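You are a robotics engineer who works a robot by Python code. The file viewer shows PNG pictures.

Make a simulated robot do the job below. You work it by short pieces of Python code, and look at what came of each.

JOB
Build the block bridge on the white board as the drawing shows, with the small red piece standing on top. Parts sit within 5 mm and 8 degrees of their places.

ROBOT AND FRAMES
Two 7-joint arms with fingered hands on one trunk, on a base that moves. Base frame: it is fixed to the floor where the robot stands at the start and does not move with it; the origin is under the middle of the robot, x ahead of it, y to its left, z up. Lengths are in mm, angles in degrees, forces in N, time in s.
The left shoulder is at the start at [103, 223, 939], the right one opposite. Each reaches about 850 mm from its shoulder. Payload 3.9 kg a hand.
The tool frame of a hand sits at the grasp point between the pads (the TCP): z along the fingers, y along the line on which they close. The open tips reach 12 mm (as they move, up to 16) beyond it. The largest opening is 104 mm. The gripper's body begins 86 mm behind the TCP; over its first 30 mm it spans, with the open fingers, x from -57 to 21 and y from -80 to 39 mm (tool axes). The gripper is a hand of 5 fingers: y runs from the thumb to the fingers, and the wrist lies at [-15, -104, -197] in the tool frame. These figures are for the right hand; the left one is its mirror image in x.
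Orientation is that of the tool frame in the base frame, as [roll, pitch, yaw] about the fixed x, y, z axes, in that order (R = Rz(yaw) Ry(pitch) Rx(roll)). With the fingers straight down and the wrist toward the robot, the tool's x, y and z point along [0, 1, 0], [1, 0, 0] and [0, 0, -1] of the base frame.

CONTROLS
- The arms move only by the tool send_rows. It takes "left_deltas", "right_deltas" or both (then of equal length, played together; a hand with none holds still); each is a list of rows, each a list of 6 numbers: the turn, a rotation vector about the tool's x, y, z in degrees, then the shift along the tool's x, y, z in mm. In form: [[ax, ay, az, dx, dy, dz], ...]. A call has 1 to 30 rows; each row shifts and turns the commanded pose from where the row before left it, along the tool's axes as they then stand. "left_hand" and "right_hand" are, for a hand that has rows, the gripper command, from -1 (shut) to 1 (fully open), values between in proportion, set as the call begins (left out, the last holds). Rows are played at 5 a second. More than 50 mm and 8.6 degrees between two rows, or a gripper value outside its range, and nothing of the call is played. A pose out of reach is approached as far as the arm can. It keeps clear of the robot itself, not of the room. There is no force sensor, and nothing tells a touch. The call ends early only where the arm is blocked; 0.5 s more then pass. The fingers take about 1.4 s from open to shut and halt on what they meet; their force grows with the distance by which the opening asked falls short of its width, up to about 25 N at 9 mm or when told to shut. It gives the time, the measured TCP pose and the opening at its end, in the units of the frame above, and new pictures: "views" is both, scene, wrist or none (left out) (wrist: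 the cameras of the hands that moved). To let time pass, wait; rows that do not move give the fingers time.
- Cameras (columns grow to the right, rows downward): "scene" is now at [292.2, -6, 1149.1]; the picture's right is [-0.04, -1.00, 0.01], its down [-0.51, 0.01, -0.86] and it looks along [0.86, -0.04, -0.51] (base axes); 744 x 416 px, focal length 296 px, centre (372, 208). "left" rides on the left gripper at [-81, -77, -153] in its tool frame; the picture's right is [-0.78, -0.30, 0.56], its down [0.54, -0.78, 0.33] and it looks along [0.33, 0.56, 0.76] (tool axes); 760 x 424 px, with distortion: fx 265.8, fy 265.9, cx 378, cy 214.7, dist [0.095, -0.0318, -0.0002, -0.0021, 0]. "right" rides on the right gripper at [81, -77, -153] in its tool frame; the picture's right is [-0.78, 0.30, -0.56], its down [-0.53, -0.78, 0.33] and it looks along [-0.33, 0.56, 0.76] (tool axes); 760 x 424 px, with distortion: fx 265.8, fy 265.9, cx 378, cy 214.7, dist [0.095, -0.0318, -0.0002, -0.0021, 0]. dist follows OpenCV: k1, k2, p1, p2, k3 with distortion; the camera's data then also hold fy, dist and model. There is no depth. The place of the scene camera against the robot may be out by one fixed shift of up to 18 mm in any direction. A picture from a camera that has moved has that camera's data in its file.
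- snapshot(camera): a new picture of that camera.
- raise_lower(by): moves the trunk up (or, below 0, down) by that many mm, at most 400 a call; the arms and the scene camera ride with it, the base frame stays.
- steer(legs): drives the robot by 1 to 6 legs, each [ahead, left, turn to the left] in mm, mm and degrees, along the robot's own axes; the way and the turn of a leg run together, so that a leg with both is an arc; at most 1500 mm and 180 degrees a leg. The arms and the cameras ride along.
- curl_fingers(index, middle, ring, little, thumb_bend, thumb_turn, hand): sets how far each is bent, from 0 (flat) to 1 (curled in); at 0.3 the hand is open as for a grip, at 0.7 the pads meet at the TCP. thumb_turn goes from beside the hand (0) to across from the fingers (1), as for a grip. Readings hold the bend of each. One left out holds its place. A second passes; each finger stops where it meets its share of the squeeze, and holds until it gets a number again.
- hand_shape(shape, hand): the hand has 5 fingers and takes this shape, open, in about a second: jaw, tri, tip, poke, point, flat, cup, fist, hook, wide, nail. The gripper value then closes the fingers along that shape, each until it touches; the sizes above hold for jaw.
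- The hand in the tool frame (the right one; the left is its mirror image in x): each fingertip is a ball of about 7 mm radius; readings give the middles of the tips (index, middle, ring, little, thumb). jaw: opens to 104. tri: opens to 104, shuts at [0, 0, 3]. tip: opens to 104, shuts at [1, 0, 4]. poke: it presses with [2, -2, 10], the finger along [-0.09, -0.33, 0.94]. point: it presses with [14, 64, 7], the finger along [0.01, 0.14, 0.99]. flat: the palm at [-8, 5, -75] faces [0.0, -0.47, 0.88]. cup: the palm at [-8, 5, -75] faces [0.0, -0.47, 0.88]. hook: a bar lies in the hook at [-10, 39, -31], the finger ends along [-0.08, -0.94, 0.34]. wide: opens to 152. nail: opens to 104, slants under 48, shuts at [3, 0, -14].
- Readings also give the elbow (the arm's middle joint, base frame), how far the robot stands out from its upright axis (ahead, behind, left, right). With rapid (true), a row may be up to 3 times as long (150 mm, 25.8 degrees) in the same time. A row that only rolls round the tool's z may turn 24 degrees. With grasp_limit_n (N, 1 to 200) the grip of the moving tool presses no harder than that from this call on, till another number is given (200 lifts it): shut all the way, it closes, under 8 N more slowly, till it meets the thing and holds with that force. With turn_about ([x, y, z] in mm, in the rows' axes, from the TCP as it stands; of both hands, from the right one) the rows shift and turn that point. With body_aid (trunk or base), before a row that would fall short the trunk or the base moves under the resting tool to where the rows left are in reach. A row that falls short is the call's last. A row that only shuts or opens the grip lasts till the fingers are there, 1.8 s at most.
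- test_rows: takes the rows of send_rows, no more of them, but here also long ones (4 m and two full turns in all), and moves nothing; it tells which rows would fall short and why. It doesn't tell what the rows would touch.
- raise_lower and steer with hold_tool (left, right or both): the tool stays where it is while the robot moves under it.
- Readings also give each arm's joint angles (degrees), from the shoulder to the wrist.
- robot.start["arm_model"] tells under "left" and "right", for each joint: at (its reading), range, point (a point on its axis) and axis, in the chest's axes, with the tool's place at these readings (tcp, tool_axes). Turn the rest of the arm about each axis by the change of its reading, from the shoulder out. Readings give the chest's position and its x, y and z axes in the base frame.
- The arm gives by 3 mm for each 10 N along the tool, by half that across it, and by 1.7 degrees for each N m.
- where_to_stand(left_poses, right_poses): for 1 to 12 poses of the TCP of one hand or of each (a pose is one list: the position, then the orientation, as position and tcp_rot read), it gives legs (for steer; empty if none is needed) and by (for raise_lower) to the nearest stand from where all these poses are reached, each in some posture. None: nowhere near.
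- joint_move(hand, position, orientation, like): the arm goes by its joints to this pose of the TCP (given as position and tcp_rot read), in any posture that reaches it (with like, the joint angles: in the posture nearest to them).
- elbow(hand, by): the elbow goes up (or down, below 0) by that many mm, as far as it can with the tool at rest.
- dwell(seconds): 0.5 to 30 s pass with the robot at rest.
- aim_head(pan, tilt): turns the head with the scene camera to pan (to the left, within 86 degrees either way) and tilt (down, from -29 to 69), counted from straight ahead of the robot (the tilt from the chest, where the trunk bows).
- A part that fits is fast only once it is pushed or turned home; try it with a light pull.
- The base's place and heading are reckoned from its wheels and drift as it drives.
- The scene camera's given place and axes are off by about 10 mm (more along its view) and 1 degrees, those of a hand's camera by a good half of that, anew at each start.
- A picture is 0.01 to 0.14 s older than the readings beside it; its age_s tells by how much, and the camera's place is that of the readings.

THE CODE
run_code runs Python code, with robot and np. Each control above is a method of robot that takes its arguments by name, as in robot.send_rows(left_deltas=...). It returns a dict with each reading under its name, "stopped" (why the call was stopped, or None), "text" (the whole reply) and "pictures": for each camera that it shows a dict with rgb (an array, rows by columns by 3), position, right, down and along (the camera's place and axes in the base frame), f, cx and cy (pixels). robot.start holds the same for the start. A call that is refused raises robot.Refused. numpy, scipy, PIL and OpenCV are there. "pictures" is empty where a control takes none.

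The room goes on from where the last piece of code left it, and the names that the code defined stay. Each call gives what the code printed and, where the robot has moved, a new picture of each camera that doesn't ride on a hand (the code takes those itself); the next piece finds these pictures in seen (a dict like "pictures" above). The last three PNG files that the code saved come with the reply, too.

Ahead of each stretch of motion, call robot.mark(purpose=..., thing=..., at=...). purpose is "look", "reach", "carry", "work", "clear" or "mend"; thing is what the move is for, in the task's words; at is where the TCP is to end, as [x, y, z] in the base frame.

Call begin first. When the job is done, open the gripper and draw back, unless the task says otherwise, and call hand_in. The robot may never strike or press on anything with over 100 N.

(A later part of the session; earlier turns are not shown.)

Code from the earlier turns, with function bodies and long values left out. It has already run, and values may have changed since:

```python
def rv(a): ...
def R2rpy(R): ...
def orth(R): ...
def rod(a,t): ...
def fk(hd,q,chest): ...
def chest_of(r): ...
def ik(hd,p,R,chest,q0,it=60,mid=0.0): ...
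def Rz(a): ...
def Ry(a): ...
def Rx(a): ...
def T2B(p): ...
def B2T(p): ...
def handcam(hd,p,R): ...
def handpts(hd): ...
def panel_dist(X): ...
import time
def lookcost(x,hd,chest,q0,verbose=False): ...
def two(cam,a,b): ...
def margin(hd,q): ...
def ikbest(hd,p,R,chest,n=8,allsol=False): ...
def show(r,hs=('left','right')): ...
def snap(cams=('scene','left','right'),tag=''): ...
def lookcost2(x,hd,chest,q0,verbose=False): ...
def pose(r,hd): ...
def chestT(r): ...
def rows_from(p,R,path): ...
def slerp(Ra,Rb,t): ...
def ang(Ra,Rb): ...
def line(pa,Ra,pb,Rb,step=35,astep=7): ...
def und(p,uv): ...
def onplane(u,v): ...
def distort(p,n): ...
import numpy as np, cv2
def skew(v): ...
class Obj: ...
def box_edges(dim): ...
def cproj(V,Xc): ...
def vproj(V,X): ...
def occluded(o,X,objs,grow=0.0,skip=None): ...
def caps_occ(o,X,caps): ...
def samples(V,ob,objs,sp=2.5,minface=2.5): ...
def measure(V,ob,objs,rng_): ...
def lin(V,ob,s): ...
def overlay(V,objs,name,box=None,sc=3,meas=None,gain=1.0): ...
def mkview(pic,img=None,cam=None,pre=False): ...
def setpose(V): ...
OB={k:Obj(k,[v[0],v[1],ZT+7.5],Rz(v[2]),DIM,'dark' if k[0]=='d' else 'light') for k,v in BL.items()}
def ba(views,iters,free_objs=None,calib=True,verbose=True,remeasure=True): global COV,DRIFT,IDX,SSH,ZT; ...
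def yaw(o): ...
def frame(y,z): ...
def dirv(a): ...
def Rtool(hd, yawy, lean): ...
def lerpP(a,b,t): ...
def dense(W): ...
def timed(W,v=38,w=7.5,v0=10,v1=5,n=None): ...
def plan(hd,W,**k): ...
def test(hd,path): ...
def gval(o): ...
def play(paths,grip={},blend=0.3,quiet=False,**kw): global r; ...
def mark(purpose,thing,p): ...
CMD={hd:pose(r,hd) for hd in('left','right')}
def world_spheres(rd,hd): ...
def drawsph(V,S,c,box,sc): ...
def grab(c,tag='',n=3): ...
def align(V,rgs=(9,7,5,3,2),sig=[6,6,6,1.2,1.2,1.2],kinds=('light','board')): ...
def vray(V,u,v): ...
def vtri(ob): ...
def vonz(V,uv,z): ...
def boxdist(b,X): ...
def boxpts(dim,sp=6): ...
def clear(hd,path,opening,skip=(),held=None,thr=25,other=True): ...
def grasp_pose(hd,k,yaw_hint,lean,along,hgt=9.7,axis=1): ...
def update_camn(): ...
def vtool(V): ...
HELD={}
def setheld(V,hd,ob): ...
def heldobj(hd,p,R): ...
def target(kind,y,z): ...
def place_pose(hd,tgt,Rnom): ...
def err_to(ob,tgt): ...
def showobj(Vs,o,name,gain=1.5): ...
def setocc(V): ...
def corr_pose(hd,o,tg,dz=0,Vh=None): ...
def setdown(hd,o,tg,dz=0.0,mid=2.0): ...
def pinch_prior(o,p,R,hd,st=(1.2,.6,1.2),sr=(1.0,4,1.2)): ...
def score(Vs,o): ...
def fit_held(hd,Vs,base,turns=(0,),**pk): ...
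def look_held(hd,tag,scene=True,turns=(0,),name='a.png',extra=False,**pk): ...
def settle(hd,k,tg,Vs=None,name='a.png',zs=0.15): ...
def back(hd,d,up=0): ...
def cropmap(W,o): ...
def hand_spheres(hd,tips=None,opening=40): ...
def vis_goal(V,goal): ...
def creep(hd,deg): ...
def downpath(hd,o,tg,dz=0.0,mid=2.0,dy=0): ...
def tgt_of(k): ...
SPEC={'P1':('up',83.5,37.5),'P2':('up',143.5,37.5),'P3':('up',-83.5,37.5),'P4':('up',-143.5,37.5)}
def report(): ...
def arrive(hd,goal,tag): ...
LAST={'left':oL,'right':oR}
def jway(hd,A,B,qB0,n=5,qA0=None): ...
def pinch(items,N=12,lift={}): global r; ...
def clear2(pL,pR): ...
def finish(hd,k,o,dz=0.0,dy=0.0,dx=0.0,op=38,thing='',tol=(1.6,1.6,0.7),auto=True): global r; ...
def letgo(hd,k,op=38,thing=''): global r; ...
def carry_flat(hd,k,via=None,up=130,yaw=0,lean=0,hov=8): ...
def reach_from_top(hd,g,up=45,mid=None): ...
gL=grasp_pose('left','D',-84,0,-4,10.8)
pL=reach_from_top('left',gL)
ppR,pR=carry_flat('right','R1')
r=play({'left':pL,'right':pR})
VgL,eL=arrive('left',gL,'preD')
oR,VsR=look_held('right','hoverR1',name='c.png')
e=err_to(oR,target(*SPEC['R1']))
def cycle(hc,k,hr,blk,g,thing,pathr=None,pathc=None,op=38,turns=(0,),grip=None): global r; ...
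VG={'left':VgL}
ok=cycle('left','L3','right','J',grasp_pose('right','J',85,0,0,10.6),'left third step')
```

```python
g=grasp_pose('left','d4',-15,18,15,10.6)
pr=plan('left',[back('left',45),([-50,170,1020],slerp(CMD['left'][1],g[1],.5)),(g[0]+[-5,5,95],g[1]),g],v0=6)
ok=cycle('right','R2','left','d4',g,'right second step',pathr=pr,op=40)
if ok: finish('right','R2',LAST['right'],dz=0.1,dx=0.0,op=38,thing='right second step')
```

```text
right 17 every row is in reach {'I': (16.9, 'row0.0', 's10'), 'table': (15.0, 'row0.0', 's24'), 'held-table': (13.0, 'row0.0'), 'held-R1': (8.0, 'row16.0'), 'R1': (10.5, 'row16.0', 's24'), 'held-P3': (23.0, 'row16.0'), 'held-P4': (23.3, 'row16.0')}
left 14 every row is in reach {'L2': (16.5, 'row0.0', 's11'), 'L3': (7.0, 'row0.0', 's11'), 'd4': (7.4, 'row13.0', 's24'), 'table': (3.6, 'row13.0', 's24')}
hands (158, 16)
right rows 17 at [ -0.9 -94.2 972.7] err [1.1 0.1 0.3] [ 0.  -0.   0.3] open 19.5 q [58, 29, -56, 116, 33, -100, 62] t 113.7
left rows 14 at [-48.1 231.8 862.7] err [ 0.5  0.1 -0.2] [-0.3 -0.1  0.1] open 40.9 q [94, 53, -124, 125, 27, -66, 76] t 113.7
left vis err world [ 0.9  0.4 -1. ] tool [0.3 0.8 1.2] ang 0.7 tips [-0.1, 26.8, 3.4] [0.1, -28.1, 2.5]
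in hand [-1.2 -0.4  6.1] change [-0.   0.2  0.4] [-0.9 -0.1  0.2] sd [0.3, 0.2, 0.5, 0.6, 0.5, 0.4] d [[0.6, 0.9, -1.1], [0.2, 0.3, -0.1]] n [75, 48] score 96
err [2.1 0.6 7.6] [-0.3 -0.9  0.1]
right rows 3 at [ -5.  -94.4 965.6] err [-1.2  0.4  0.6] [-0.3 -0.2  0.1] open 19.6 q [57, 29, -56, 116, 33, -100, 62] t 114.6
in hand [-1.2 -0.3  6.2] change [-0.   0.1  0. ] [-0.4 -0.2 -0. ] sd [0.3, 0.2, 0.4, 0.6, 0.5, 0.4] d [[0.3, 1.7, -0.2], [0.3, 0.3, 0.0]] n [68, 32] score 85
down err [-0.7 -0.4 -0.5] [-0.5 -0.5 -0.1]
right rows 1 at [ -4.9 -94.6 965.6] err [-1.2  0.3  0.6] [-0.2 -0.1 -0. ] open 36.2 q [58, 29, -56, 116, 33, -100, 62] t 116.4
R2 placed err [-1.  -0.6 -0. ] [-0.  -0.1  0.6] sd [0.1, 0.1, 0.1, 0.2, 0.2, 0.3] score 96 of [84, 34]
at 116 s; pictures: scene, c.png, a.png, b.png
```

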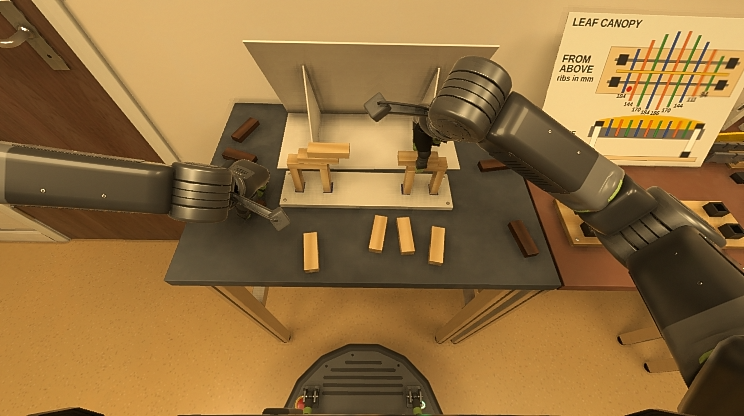

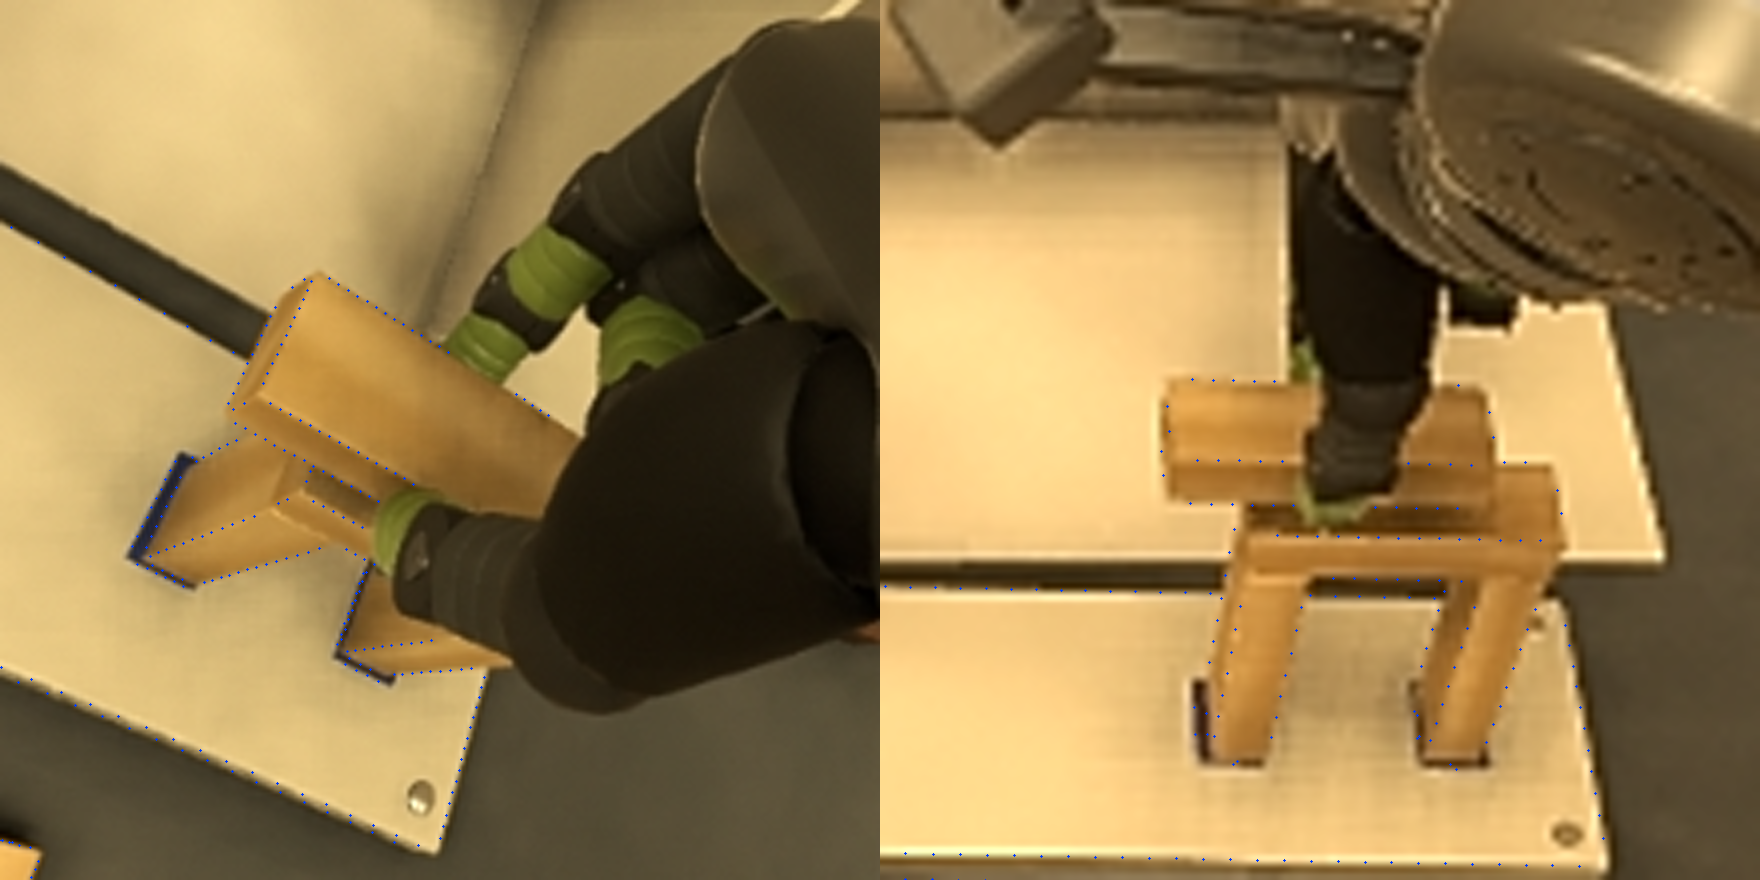

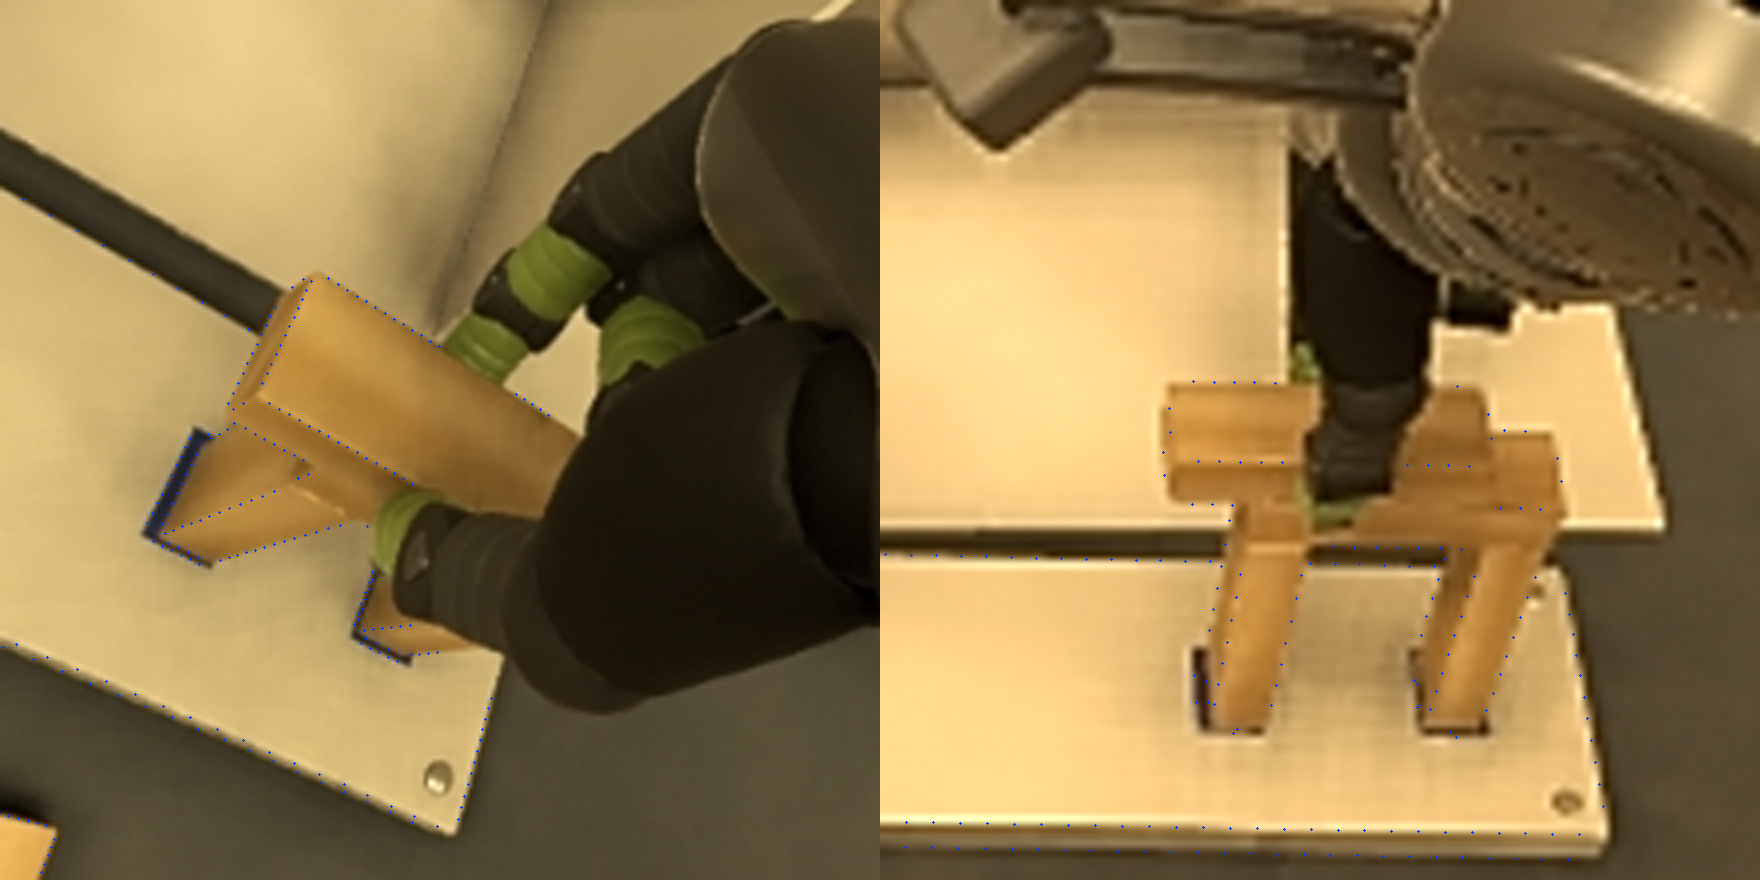

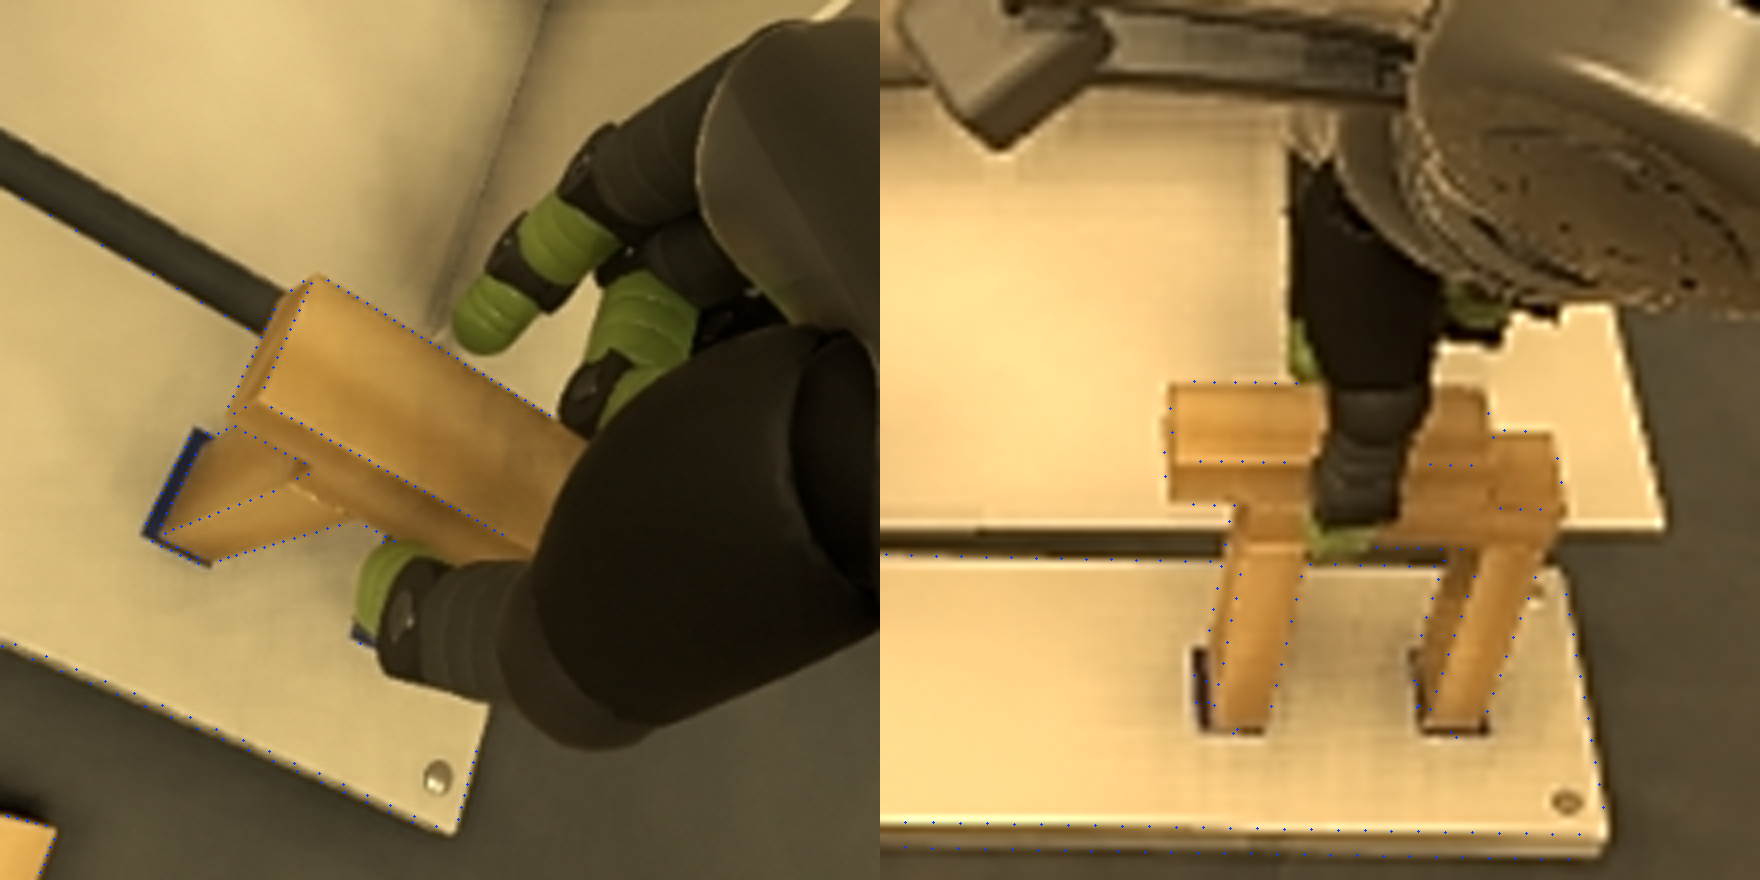

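```python
mark('reach','dark block for the left inner weight',CMD['left'][0])
pinch({'left':('d4',VG['left'])},N=15)
def carry_up(hd,k,lean,hov=8,side=None,lift=50,mid=None,out=25):
    tg=target(*SPEC[k]); pp=place_pose(hd,tg,Rtool(hd,0,lean)); p0,R0_=CMD[hd]; sg=1 if hd=='left' else -1
    if mid is None: mid=[(np.array([(p0[0]+pp[0][0])/2-10,max(sg*p0[1],sg*pp[0][1]+110)*sg,pp[0][2]+10]),slerp(R0_,pp[1],.65))]
    W=[(p0+[0,0,lift],R0_)]+mid+[(pp[0]+[0,sg*6,out+hov+12],pp[1]),(pp[0]+[0,sg*1.0,hov],pp[1])]
    return pp,plan(hd,W,w=8)
ppL,pL=carry_up('left','WL3',-72,mid=[(np.array([-35,215,1050]),Rtool('left',-7,-45))])
print(len(pL),test('left',pL),clear('left',pL,22,held=HELD['left'],other=False)); print([p[0].round(0).tolist() for p in pL])
gR_=grasp_pose('right','I',80,0,-3,10.8); pR=reach_from_top('right',gR_)
print(len(pR),test('right',pR),clear('right',pR,37,other=False),clear2(pL,pR))
```

```text
left rows 3 at [-48.3 231.8 862.9] err [0.1 0.  0.1] [-0.2 -0.1  0.1] open 19.5 q [94, 53, -124, 125, 27, -66, 76] t 117.9
in hand [13.5 -2.1 10. ] change [ 0.4 -0.9  0.4] [0.4 0.1 0.1] sd [0.8, 0.6, 0.9, 1.3, 1.0, 1.1] d [[0.3, 0.3, -0.1]] n [52] score 34
18 every row is in reach {'held-d3': (21.1, 'row0.0'), 'table': (14.6, 'row0.0', 's24'), 'held-table': (12.8, 'row0.0'), 'held-L3': (8.0, 'row17.0'), 'held-L2': (23.0, 'row17.0')}
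[[-48.0, 232.0, 874.0], [-48.0, 232.0, 893.0], [-47.0, 230.0, 916.0], [-46.0, 228.0, 937.0], [-44.0, 226.0, 957.0], [-42.0, 224.0, 975.0], [-41.0, 222.0, 992.0], [-38.0, 218.0, 1009.0], [-35.0, 211.0, 1025.0], [-32.0, 202.0, 1040.0], [-27.0, 189.0, 1053.0], [-20.0, 172.0, 1062.0], [-14.0, 151.0, 1068.0], [-8.0, 133.0, 1071.0], [-3.0, 118.0, 1070.0], [-1.0, 110.0, 1058.0], [-1.0, 109.0, 1048.0], [-1.0, 108.0, 1042.0]]
17 every row is in reach {'R1': (15.1, 'row0.0', 's11'), 'R2': (6.4, 'row0.0', 's11'), 'I': (5.9, 'row15.3', 's24'), 'H': (8.6, 'row16.0', 's8'), 'table': (3.8, 'row16.0', 's24')} (136, 1)
at 118 s; pictures: scene, c.png
```

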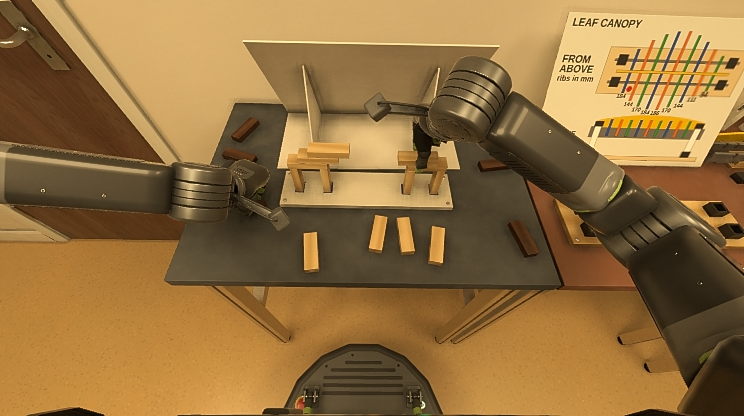

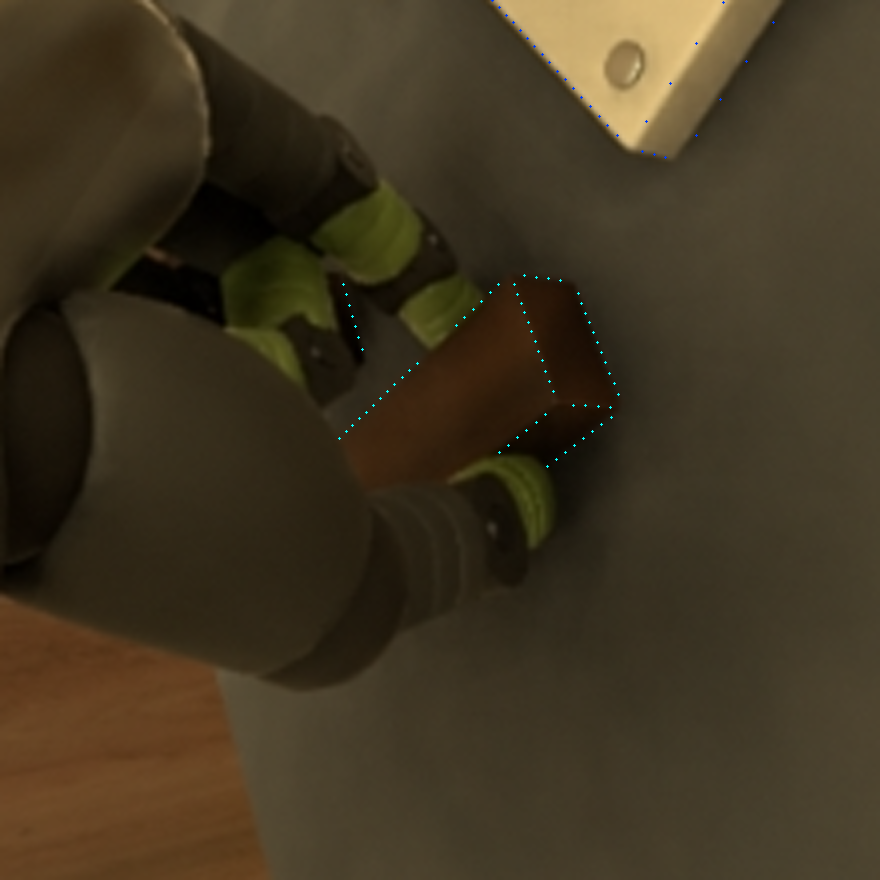

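```python
mark('carry','left inner dark weight',ppL[0])
pL1=timed([CMD['left'],(CMD['left'][0]+[0,0,50],CMD['left'][1]),(np.array([-32,200,1045]),Rtool('left',-5,-55))],w=8,n=len(pR))
print(test('left',pL1))
r=play({'left':pL1,'right':pR}); time.sleep(0.4)
VG['right']=arrive('right',gR_,'preI')[0]
o,Vs=look_held('left','midWL3',turns=(0,-4,-8,-14,4))
```

```text
every row is in reach
left rows 17 at [ -33.1  197.9 1045.1] err [-1.1 -2.1  0.1] [-0.2 -0.  -0.2] open 19.1 q [96, 79, -106, 115, 127, -23, 21] t 122.5
right rows 17 at [-132.9 -138.1  863.7] err [-1.7  0.2  0.4] [-0.2 -0.2 -0.1] open 36.2 q [37, 53, -52, 121, 76, -63, -28] t 122.5
right vis err world [-0.8  1.  -0.9] tool [1.  0.9 0.9] ang 0.3 tips [-0.3, 25.4, 4.9] [-1.0, -27.4, 3.0]
in hand [12.8 -2.1 10.9] change [-0.7  0.   0.9] [ 0.4 -1.8 -0.5] sd [0.3, 0.2, 0.3, 0.5, 0.4, 0.7] d [[0.2, -1.1, -0.9], [0.3, 0.3, -0.1]] n [56, 63] score 94
at 123 s; pictures: scene, a.png
```

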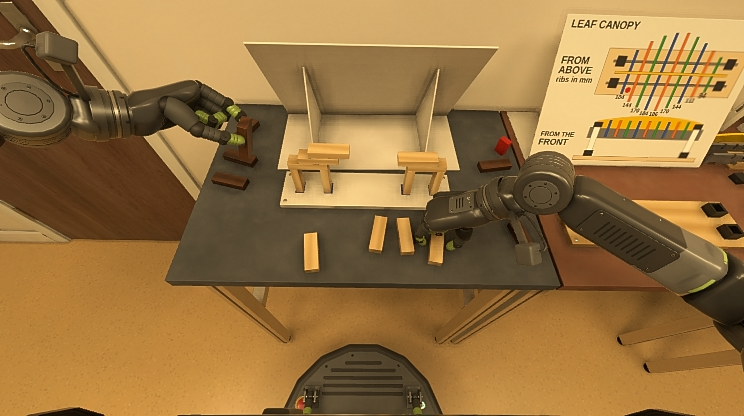

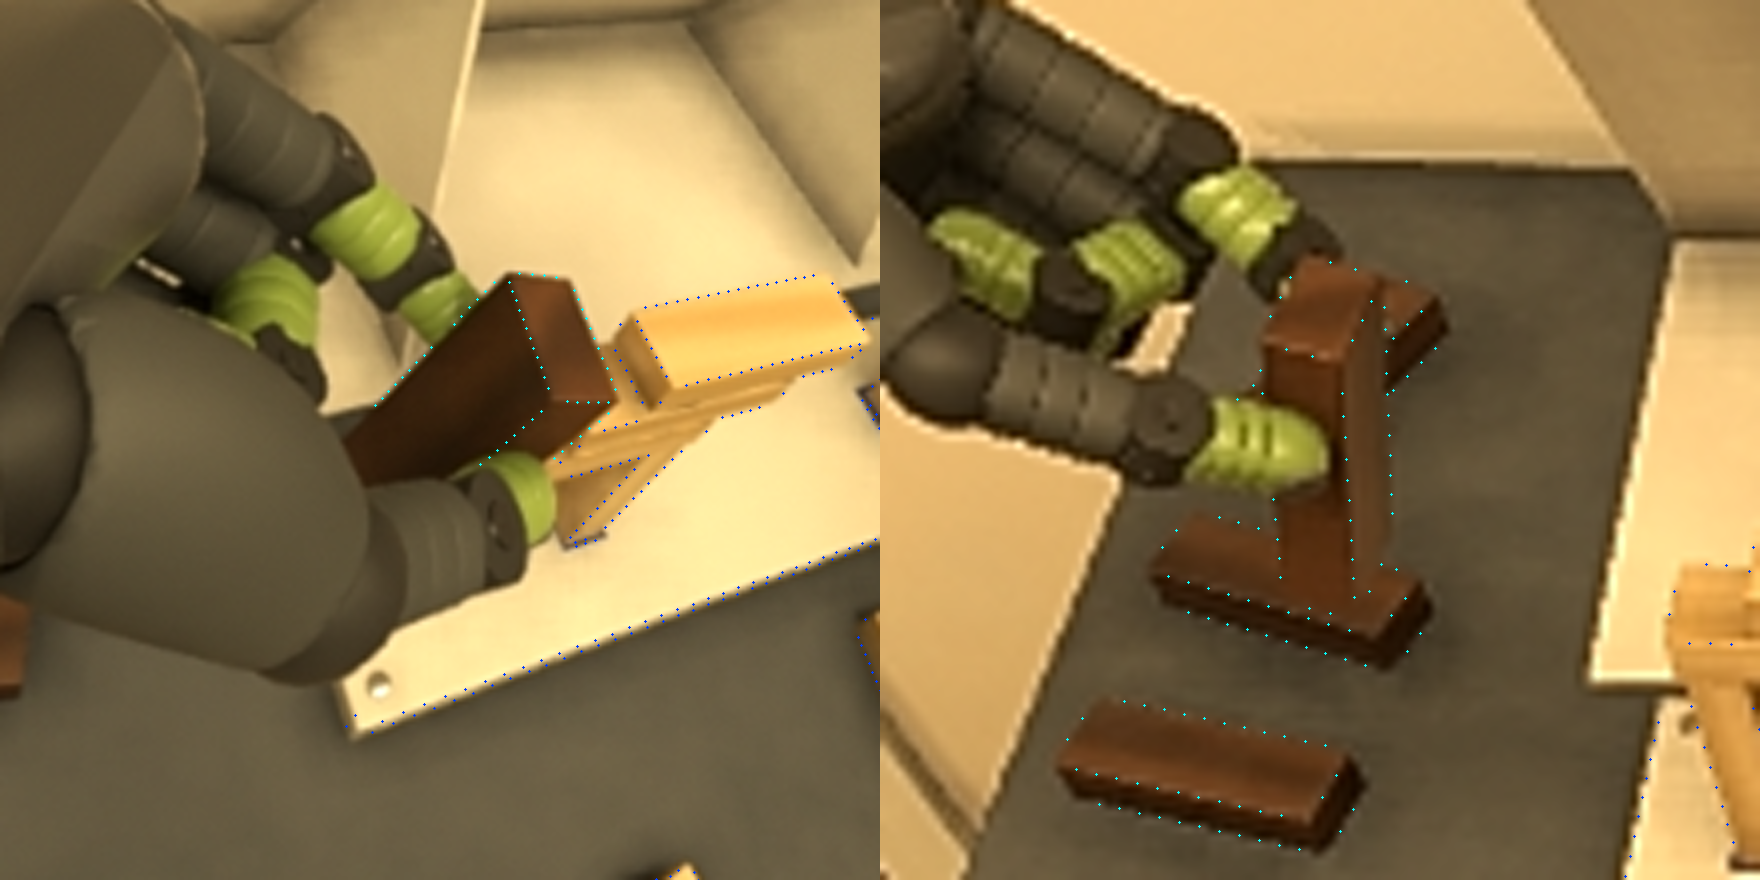

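```python
tg=target(*SPEC['WL3']); pp=place_pose('left',tg,Rtool('left',0,-72))
pL=plan('left',[(pp[0]+[0,8,36],pp[1]),(pp[0]+[0,0,8],pp[1])],w=8)
tl=test('left',pL); c=clear('left',pL,22,held=HELD['left']); print(len(pL),tl,c)
if 'every' in tl:
    r=play({'left':pL}); time.sleep(0.5)
    o,Vs=look_held('left','hoverWL3',turns=(0,-2)); LAST['left']=o; print('err',*err_to(o,tg))
```

```text
8 every row is in reach {'held-L3': (8.0, 'row7.0'), 'held-L2': (23.0, 'row7.0')}
left rows 8 at [  -1.4  107.3 1041. ] err [-0.3 -0.5 -1.3] [0.1 0.  0.2] open 19.1 q [82, 66, -100, 115, 129, 0, 27] t 124.9
in hand [13. -2. 11.] change [0.3 0.1 0.1] [-0.   0.8 -0.2] sd [0.3, 0.2, 0.3, 0.4, 0.4, 0.7] d [[1.0, -0.4, -0.9], [0.4, 0.2, 0.1]] n [58, 60] score 91
err [1.6 0.4 6.9] [0.8 0.3 0.3]
at 125 s; pictures: scene, a.png
```

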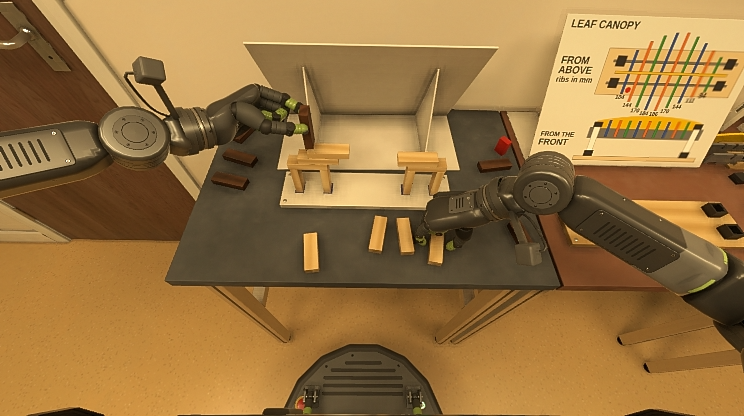

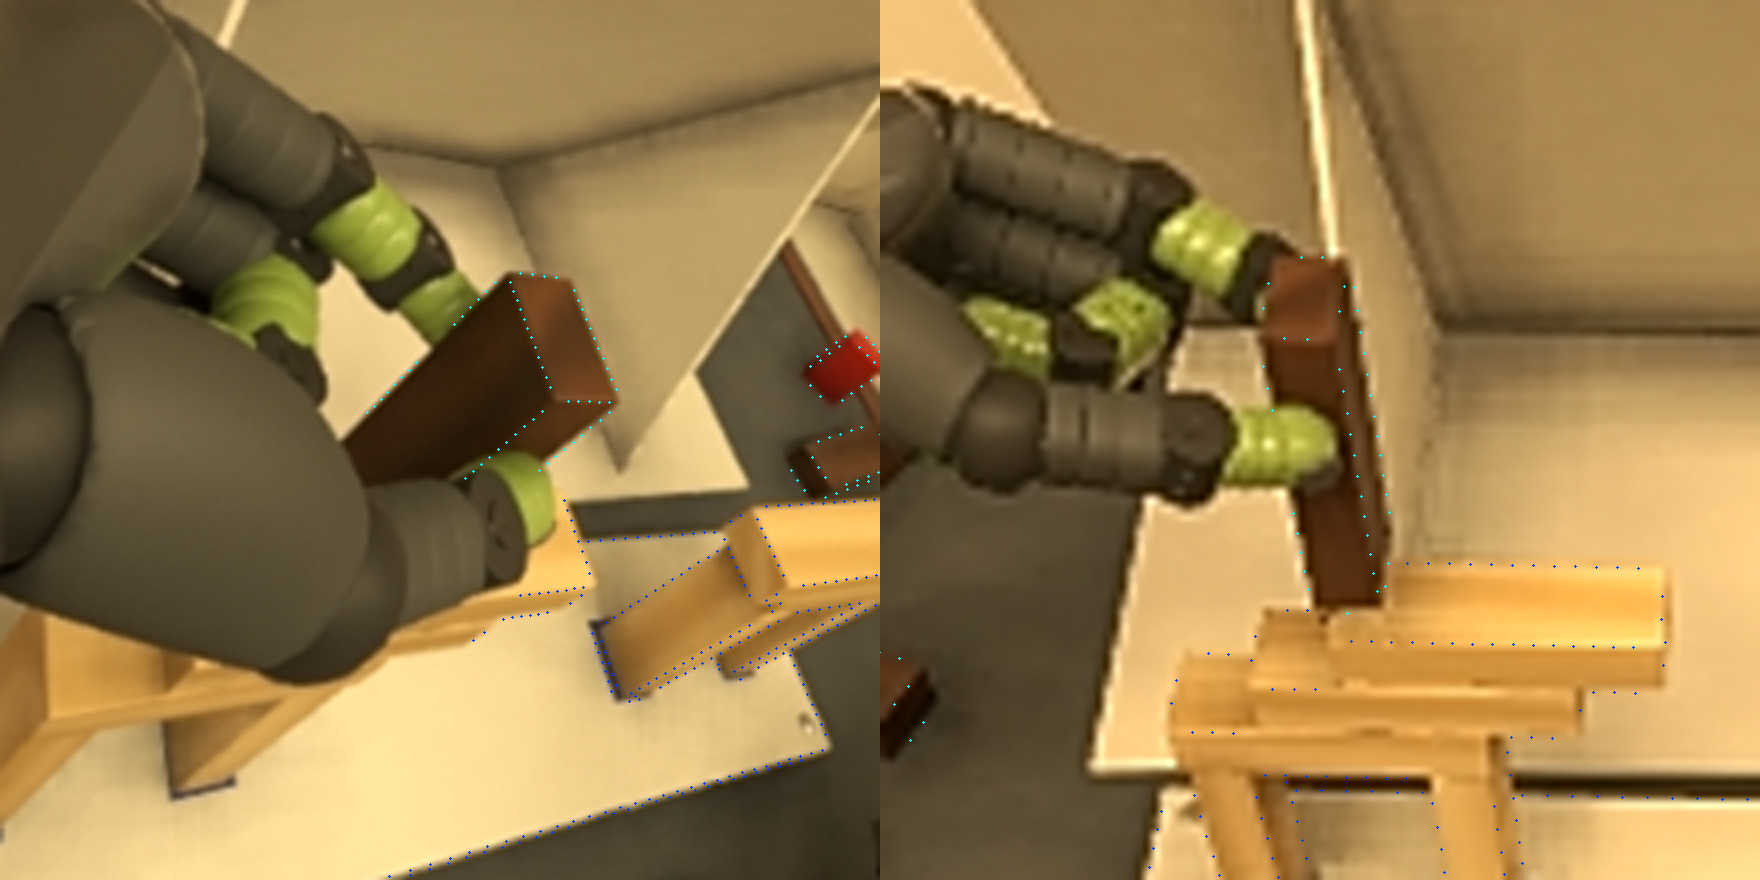

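```python
finish('left','WL3',LAST['left'],dz=-0.2,dx=-0.2,dy=-0.6,op=40,thing='left inner dark weight',tol=(1.5,1.2,0.6))
```

```text
left rows 3 at [  -3.4  106.6 1033.7] err [-0.4 -0.2 -1.1] [0.1 0.2 0.1] open 19.1 q [76, 66, -94, 115, 128, -1, 26] t 125.9
in hand [13.1 -1.9 11.1] change [0.1 0.1 0.2] [-0.   0.1 -0.1] sd [0.2, 0.2, 0.3, 0.3, 0.3, 0.5] d [[0.8, -0.4, -0.9], [0.3, 0.3, 0.1]] n [59, 61] score 95
down err [-0.4 -0.3  0.1] [0.1 0.2 0.1]
left rows 1 at [  -3.5  106.6 1033.5] err [-0.5 -0.2 -1.3] [0.1 0.2 0.1] open 40.0 q [76, 66, -94, 115, 128, -1, 26] t 127.6
WL3 placed err [-0.3 -0.6 -0.1] [ 0.  -0.   0.1] sd [0.2, 0.2, 0.1, 0.2, 0.2, 0.7] score 111 of [83, 64]
at 128 s; pictures: scene, a.png, b.png
```

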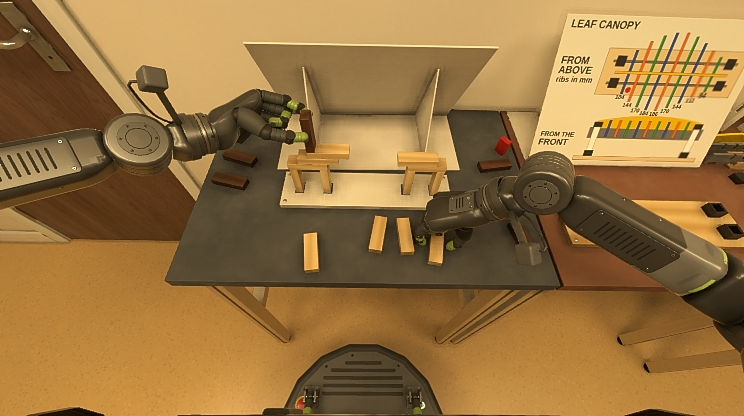

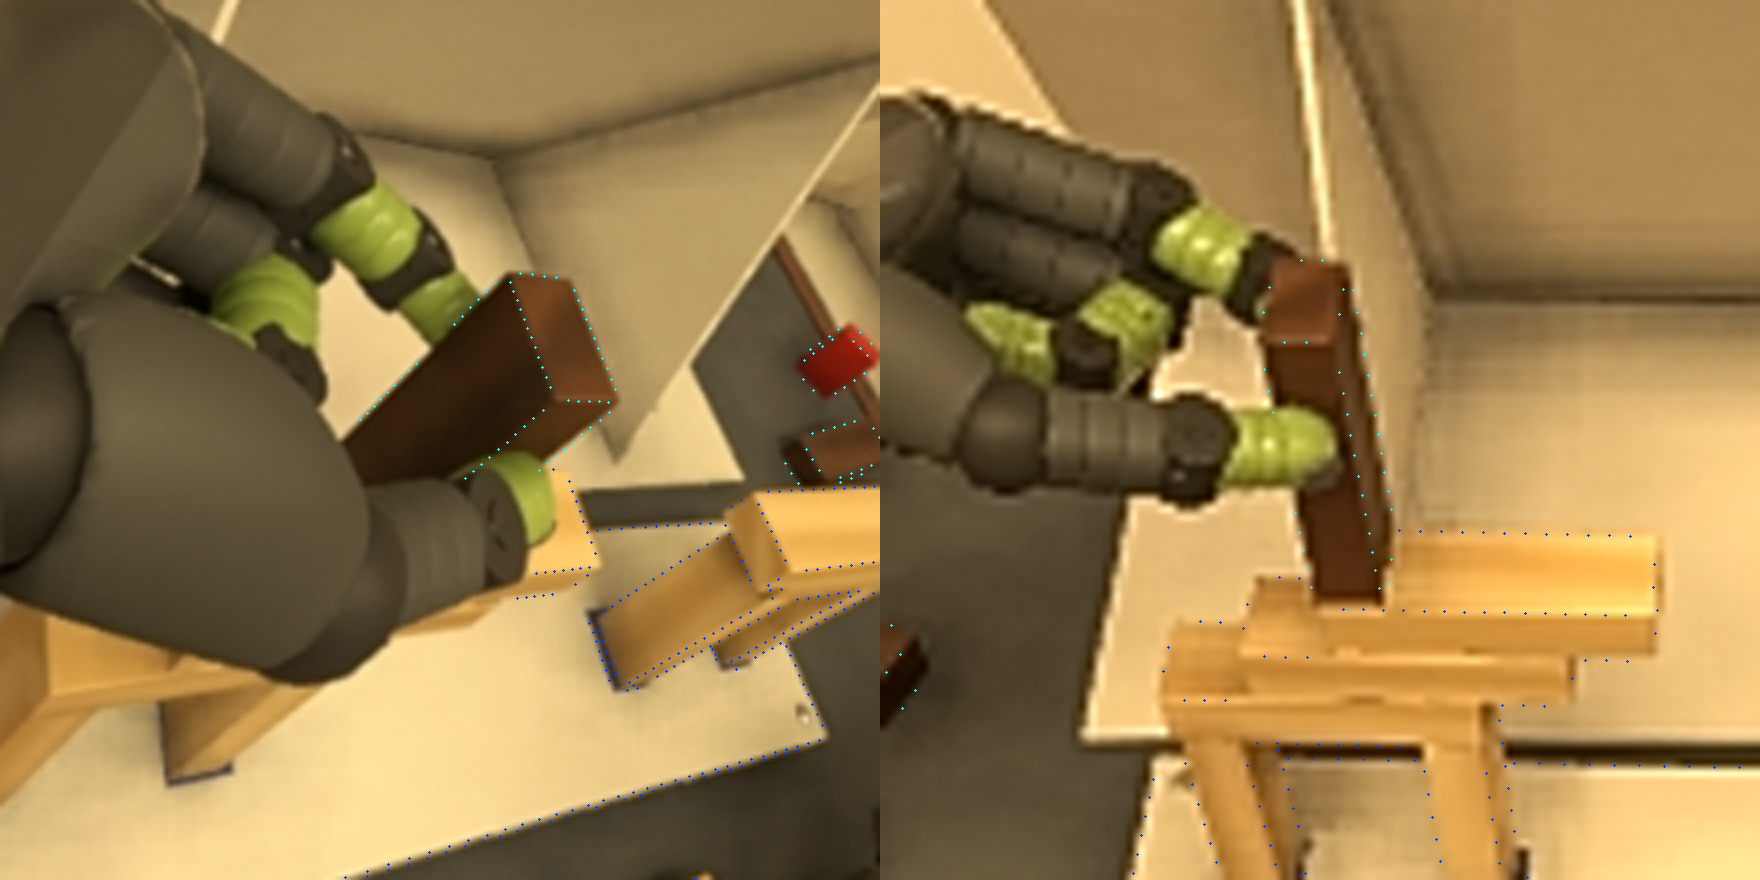

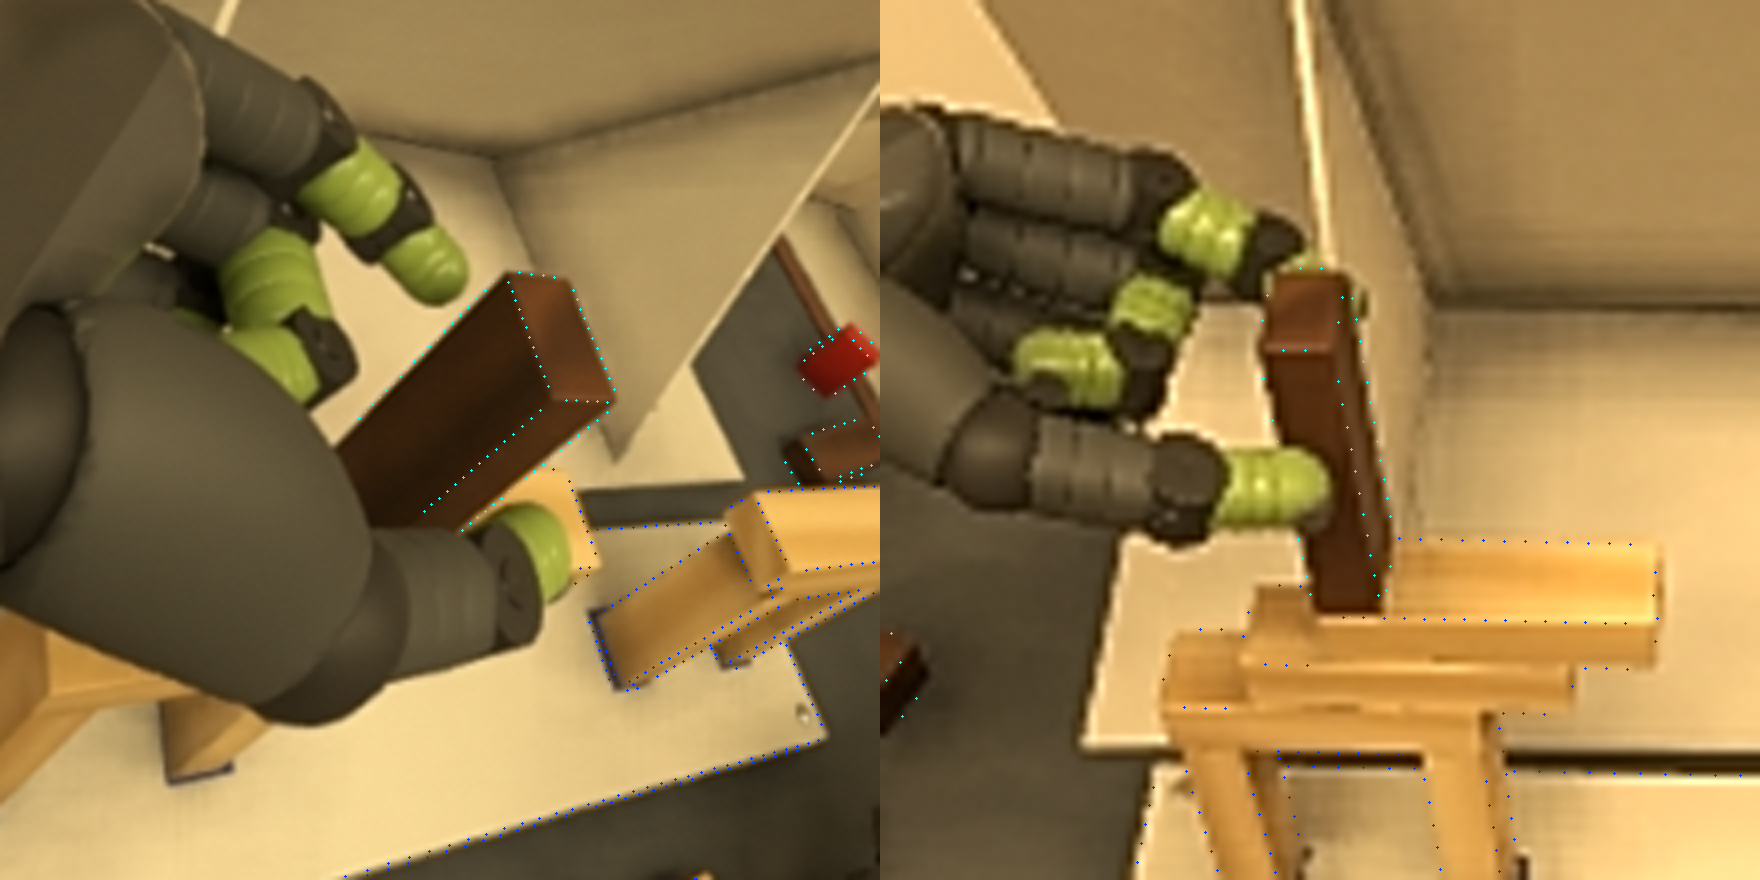

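```python
mark('reach','light block for the right third step',CMD['right'][0])
pinch({'right':('I',VG['right'])},N=12)
g=grasp_pose('left','d2',-18,14,15,10.6)
pr=plan('left',[back('left',70),([35,270,1010],slerp(CMD['left'][1],g[1],.55)),(g[0]+[0,3,60],g[1]),g],v0=6,w=8)
ok=cycle('right','R3','left','d2',g,'right third step',pathr=pr,op=40)
if ok: finish('right','R3',LAST['right'],dz=0.3,dx=0.3,op=38,thing='right third step',tol=(1.6,1.6,0.9))
```

```text
right rows 3 at [-132.8 -138.3  863.4] err [-1.  -0.1  0. ] [-0.1 -0.  -0.1] open 18.8 q [37, 53, -52, 121, 76, -63, -28] t 129.6
in hand [ 2.  -1.2  6.1] change [-0.   0.1  0.4] [-0.7 -0.4 -1. ] sd [0.3, 0.3, 0.7, 0.5, 0.6, 0.4] d [[0.2, 0.3, -1.0]] n [84] score 78
right 17 every row is in reach {'H': (20.2, 'row0.0', 's9'), 'table': (14.7, 'row0.0', 's24'), 'held-table': (12.3, 'row0.0'), 'held-R2': (8.0, 'row16.0'), 'R2': (10.9, 'row16.0', 's24'), 'held-R1': (23.0, 'row16.0')}
left 19 every row is in reach {'WL3': (7.8, 'row0.0', 's24'), 'd2': (7.4, 'row18.0', 's24'), 'd3': (11.5, 'row18.0', 's21'), 'table': (3.6, 'row18.0', 's24')}
hands (157, 14)
right rows 17 at [ -0.2 -75.8 988.2] err [1.1 1.6 0.5] [ 0.   0.2 -0. ] open 18.8 q [62, 26, -58, 114, 36, -104, 65] t 133.9
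left rows 19 at [ 78.7 278.2 861.4] err [ 0.5  0.6 -1.6] [ 0.1 -0.   0.1] open 40.1 q [82, 53, -102, 96, 44, -48, 42] t 133.9
left vis err world [ 2.6  1.4 -0.3] tool [2.  2.  0.8] ang 0.3 tips [-0.4, 27.2, 3.6] [0.1, -28.3, 2.9]
in hand [ 2.8 -1.4  5.3] change [ 0.7 -0.2 -0.7] [-0.7  1.1  1.1] sd [0.2, 0.2, 0.4, 0.6, 0.5, 0.4] d [[0.1, -0.4, -1.2], [0.1, 0.3, -0.3]] n [81, 52] score 107
err [1.8 0.5 7.4] [ 1.2 -0.5 -1. ]
right rows 3 at [ -2.8 -76.1 979.2] err [-0.4  1.1 -1.7] [ 0.2  0.2 -0.1] open 18.8 q [62, 26, -59, 114, 35, -104, 64] t 135.6
in hand [ 2.6 -1.2  5.8] change [-0.2  0.2  0.5] [-0.1 -0.4  0.2] sd [0.2, 0.2, 0.4, 0.5, 0.5, 0.3] d [[0.0, 1.4, -0.8], [0.3, 0.3, -0.1]] n [80, 39] score 98
down err [-0.5  1.1  0.5] [-0.6 -0.  -0.4]
right rows 1 at [ -2.7 -76.1 979.1] err [-0.3  1.1 -1.8] [ 0.2  0.2 -0.1] open 36.5 q [62, 26, -59, 114, 35, -104, 64] t 137.4
R3 placed err [-0.5  0.7 -0. ] [ 0.  -0.1 -0.3] sd [0.1, 0.1, 0.1, 0.2, 0.2, 0.3] score 102 of [91, 38]
at 137 s; pictures: scene, c.png, a.png, b.png
```

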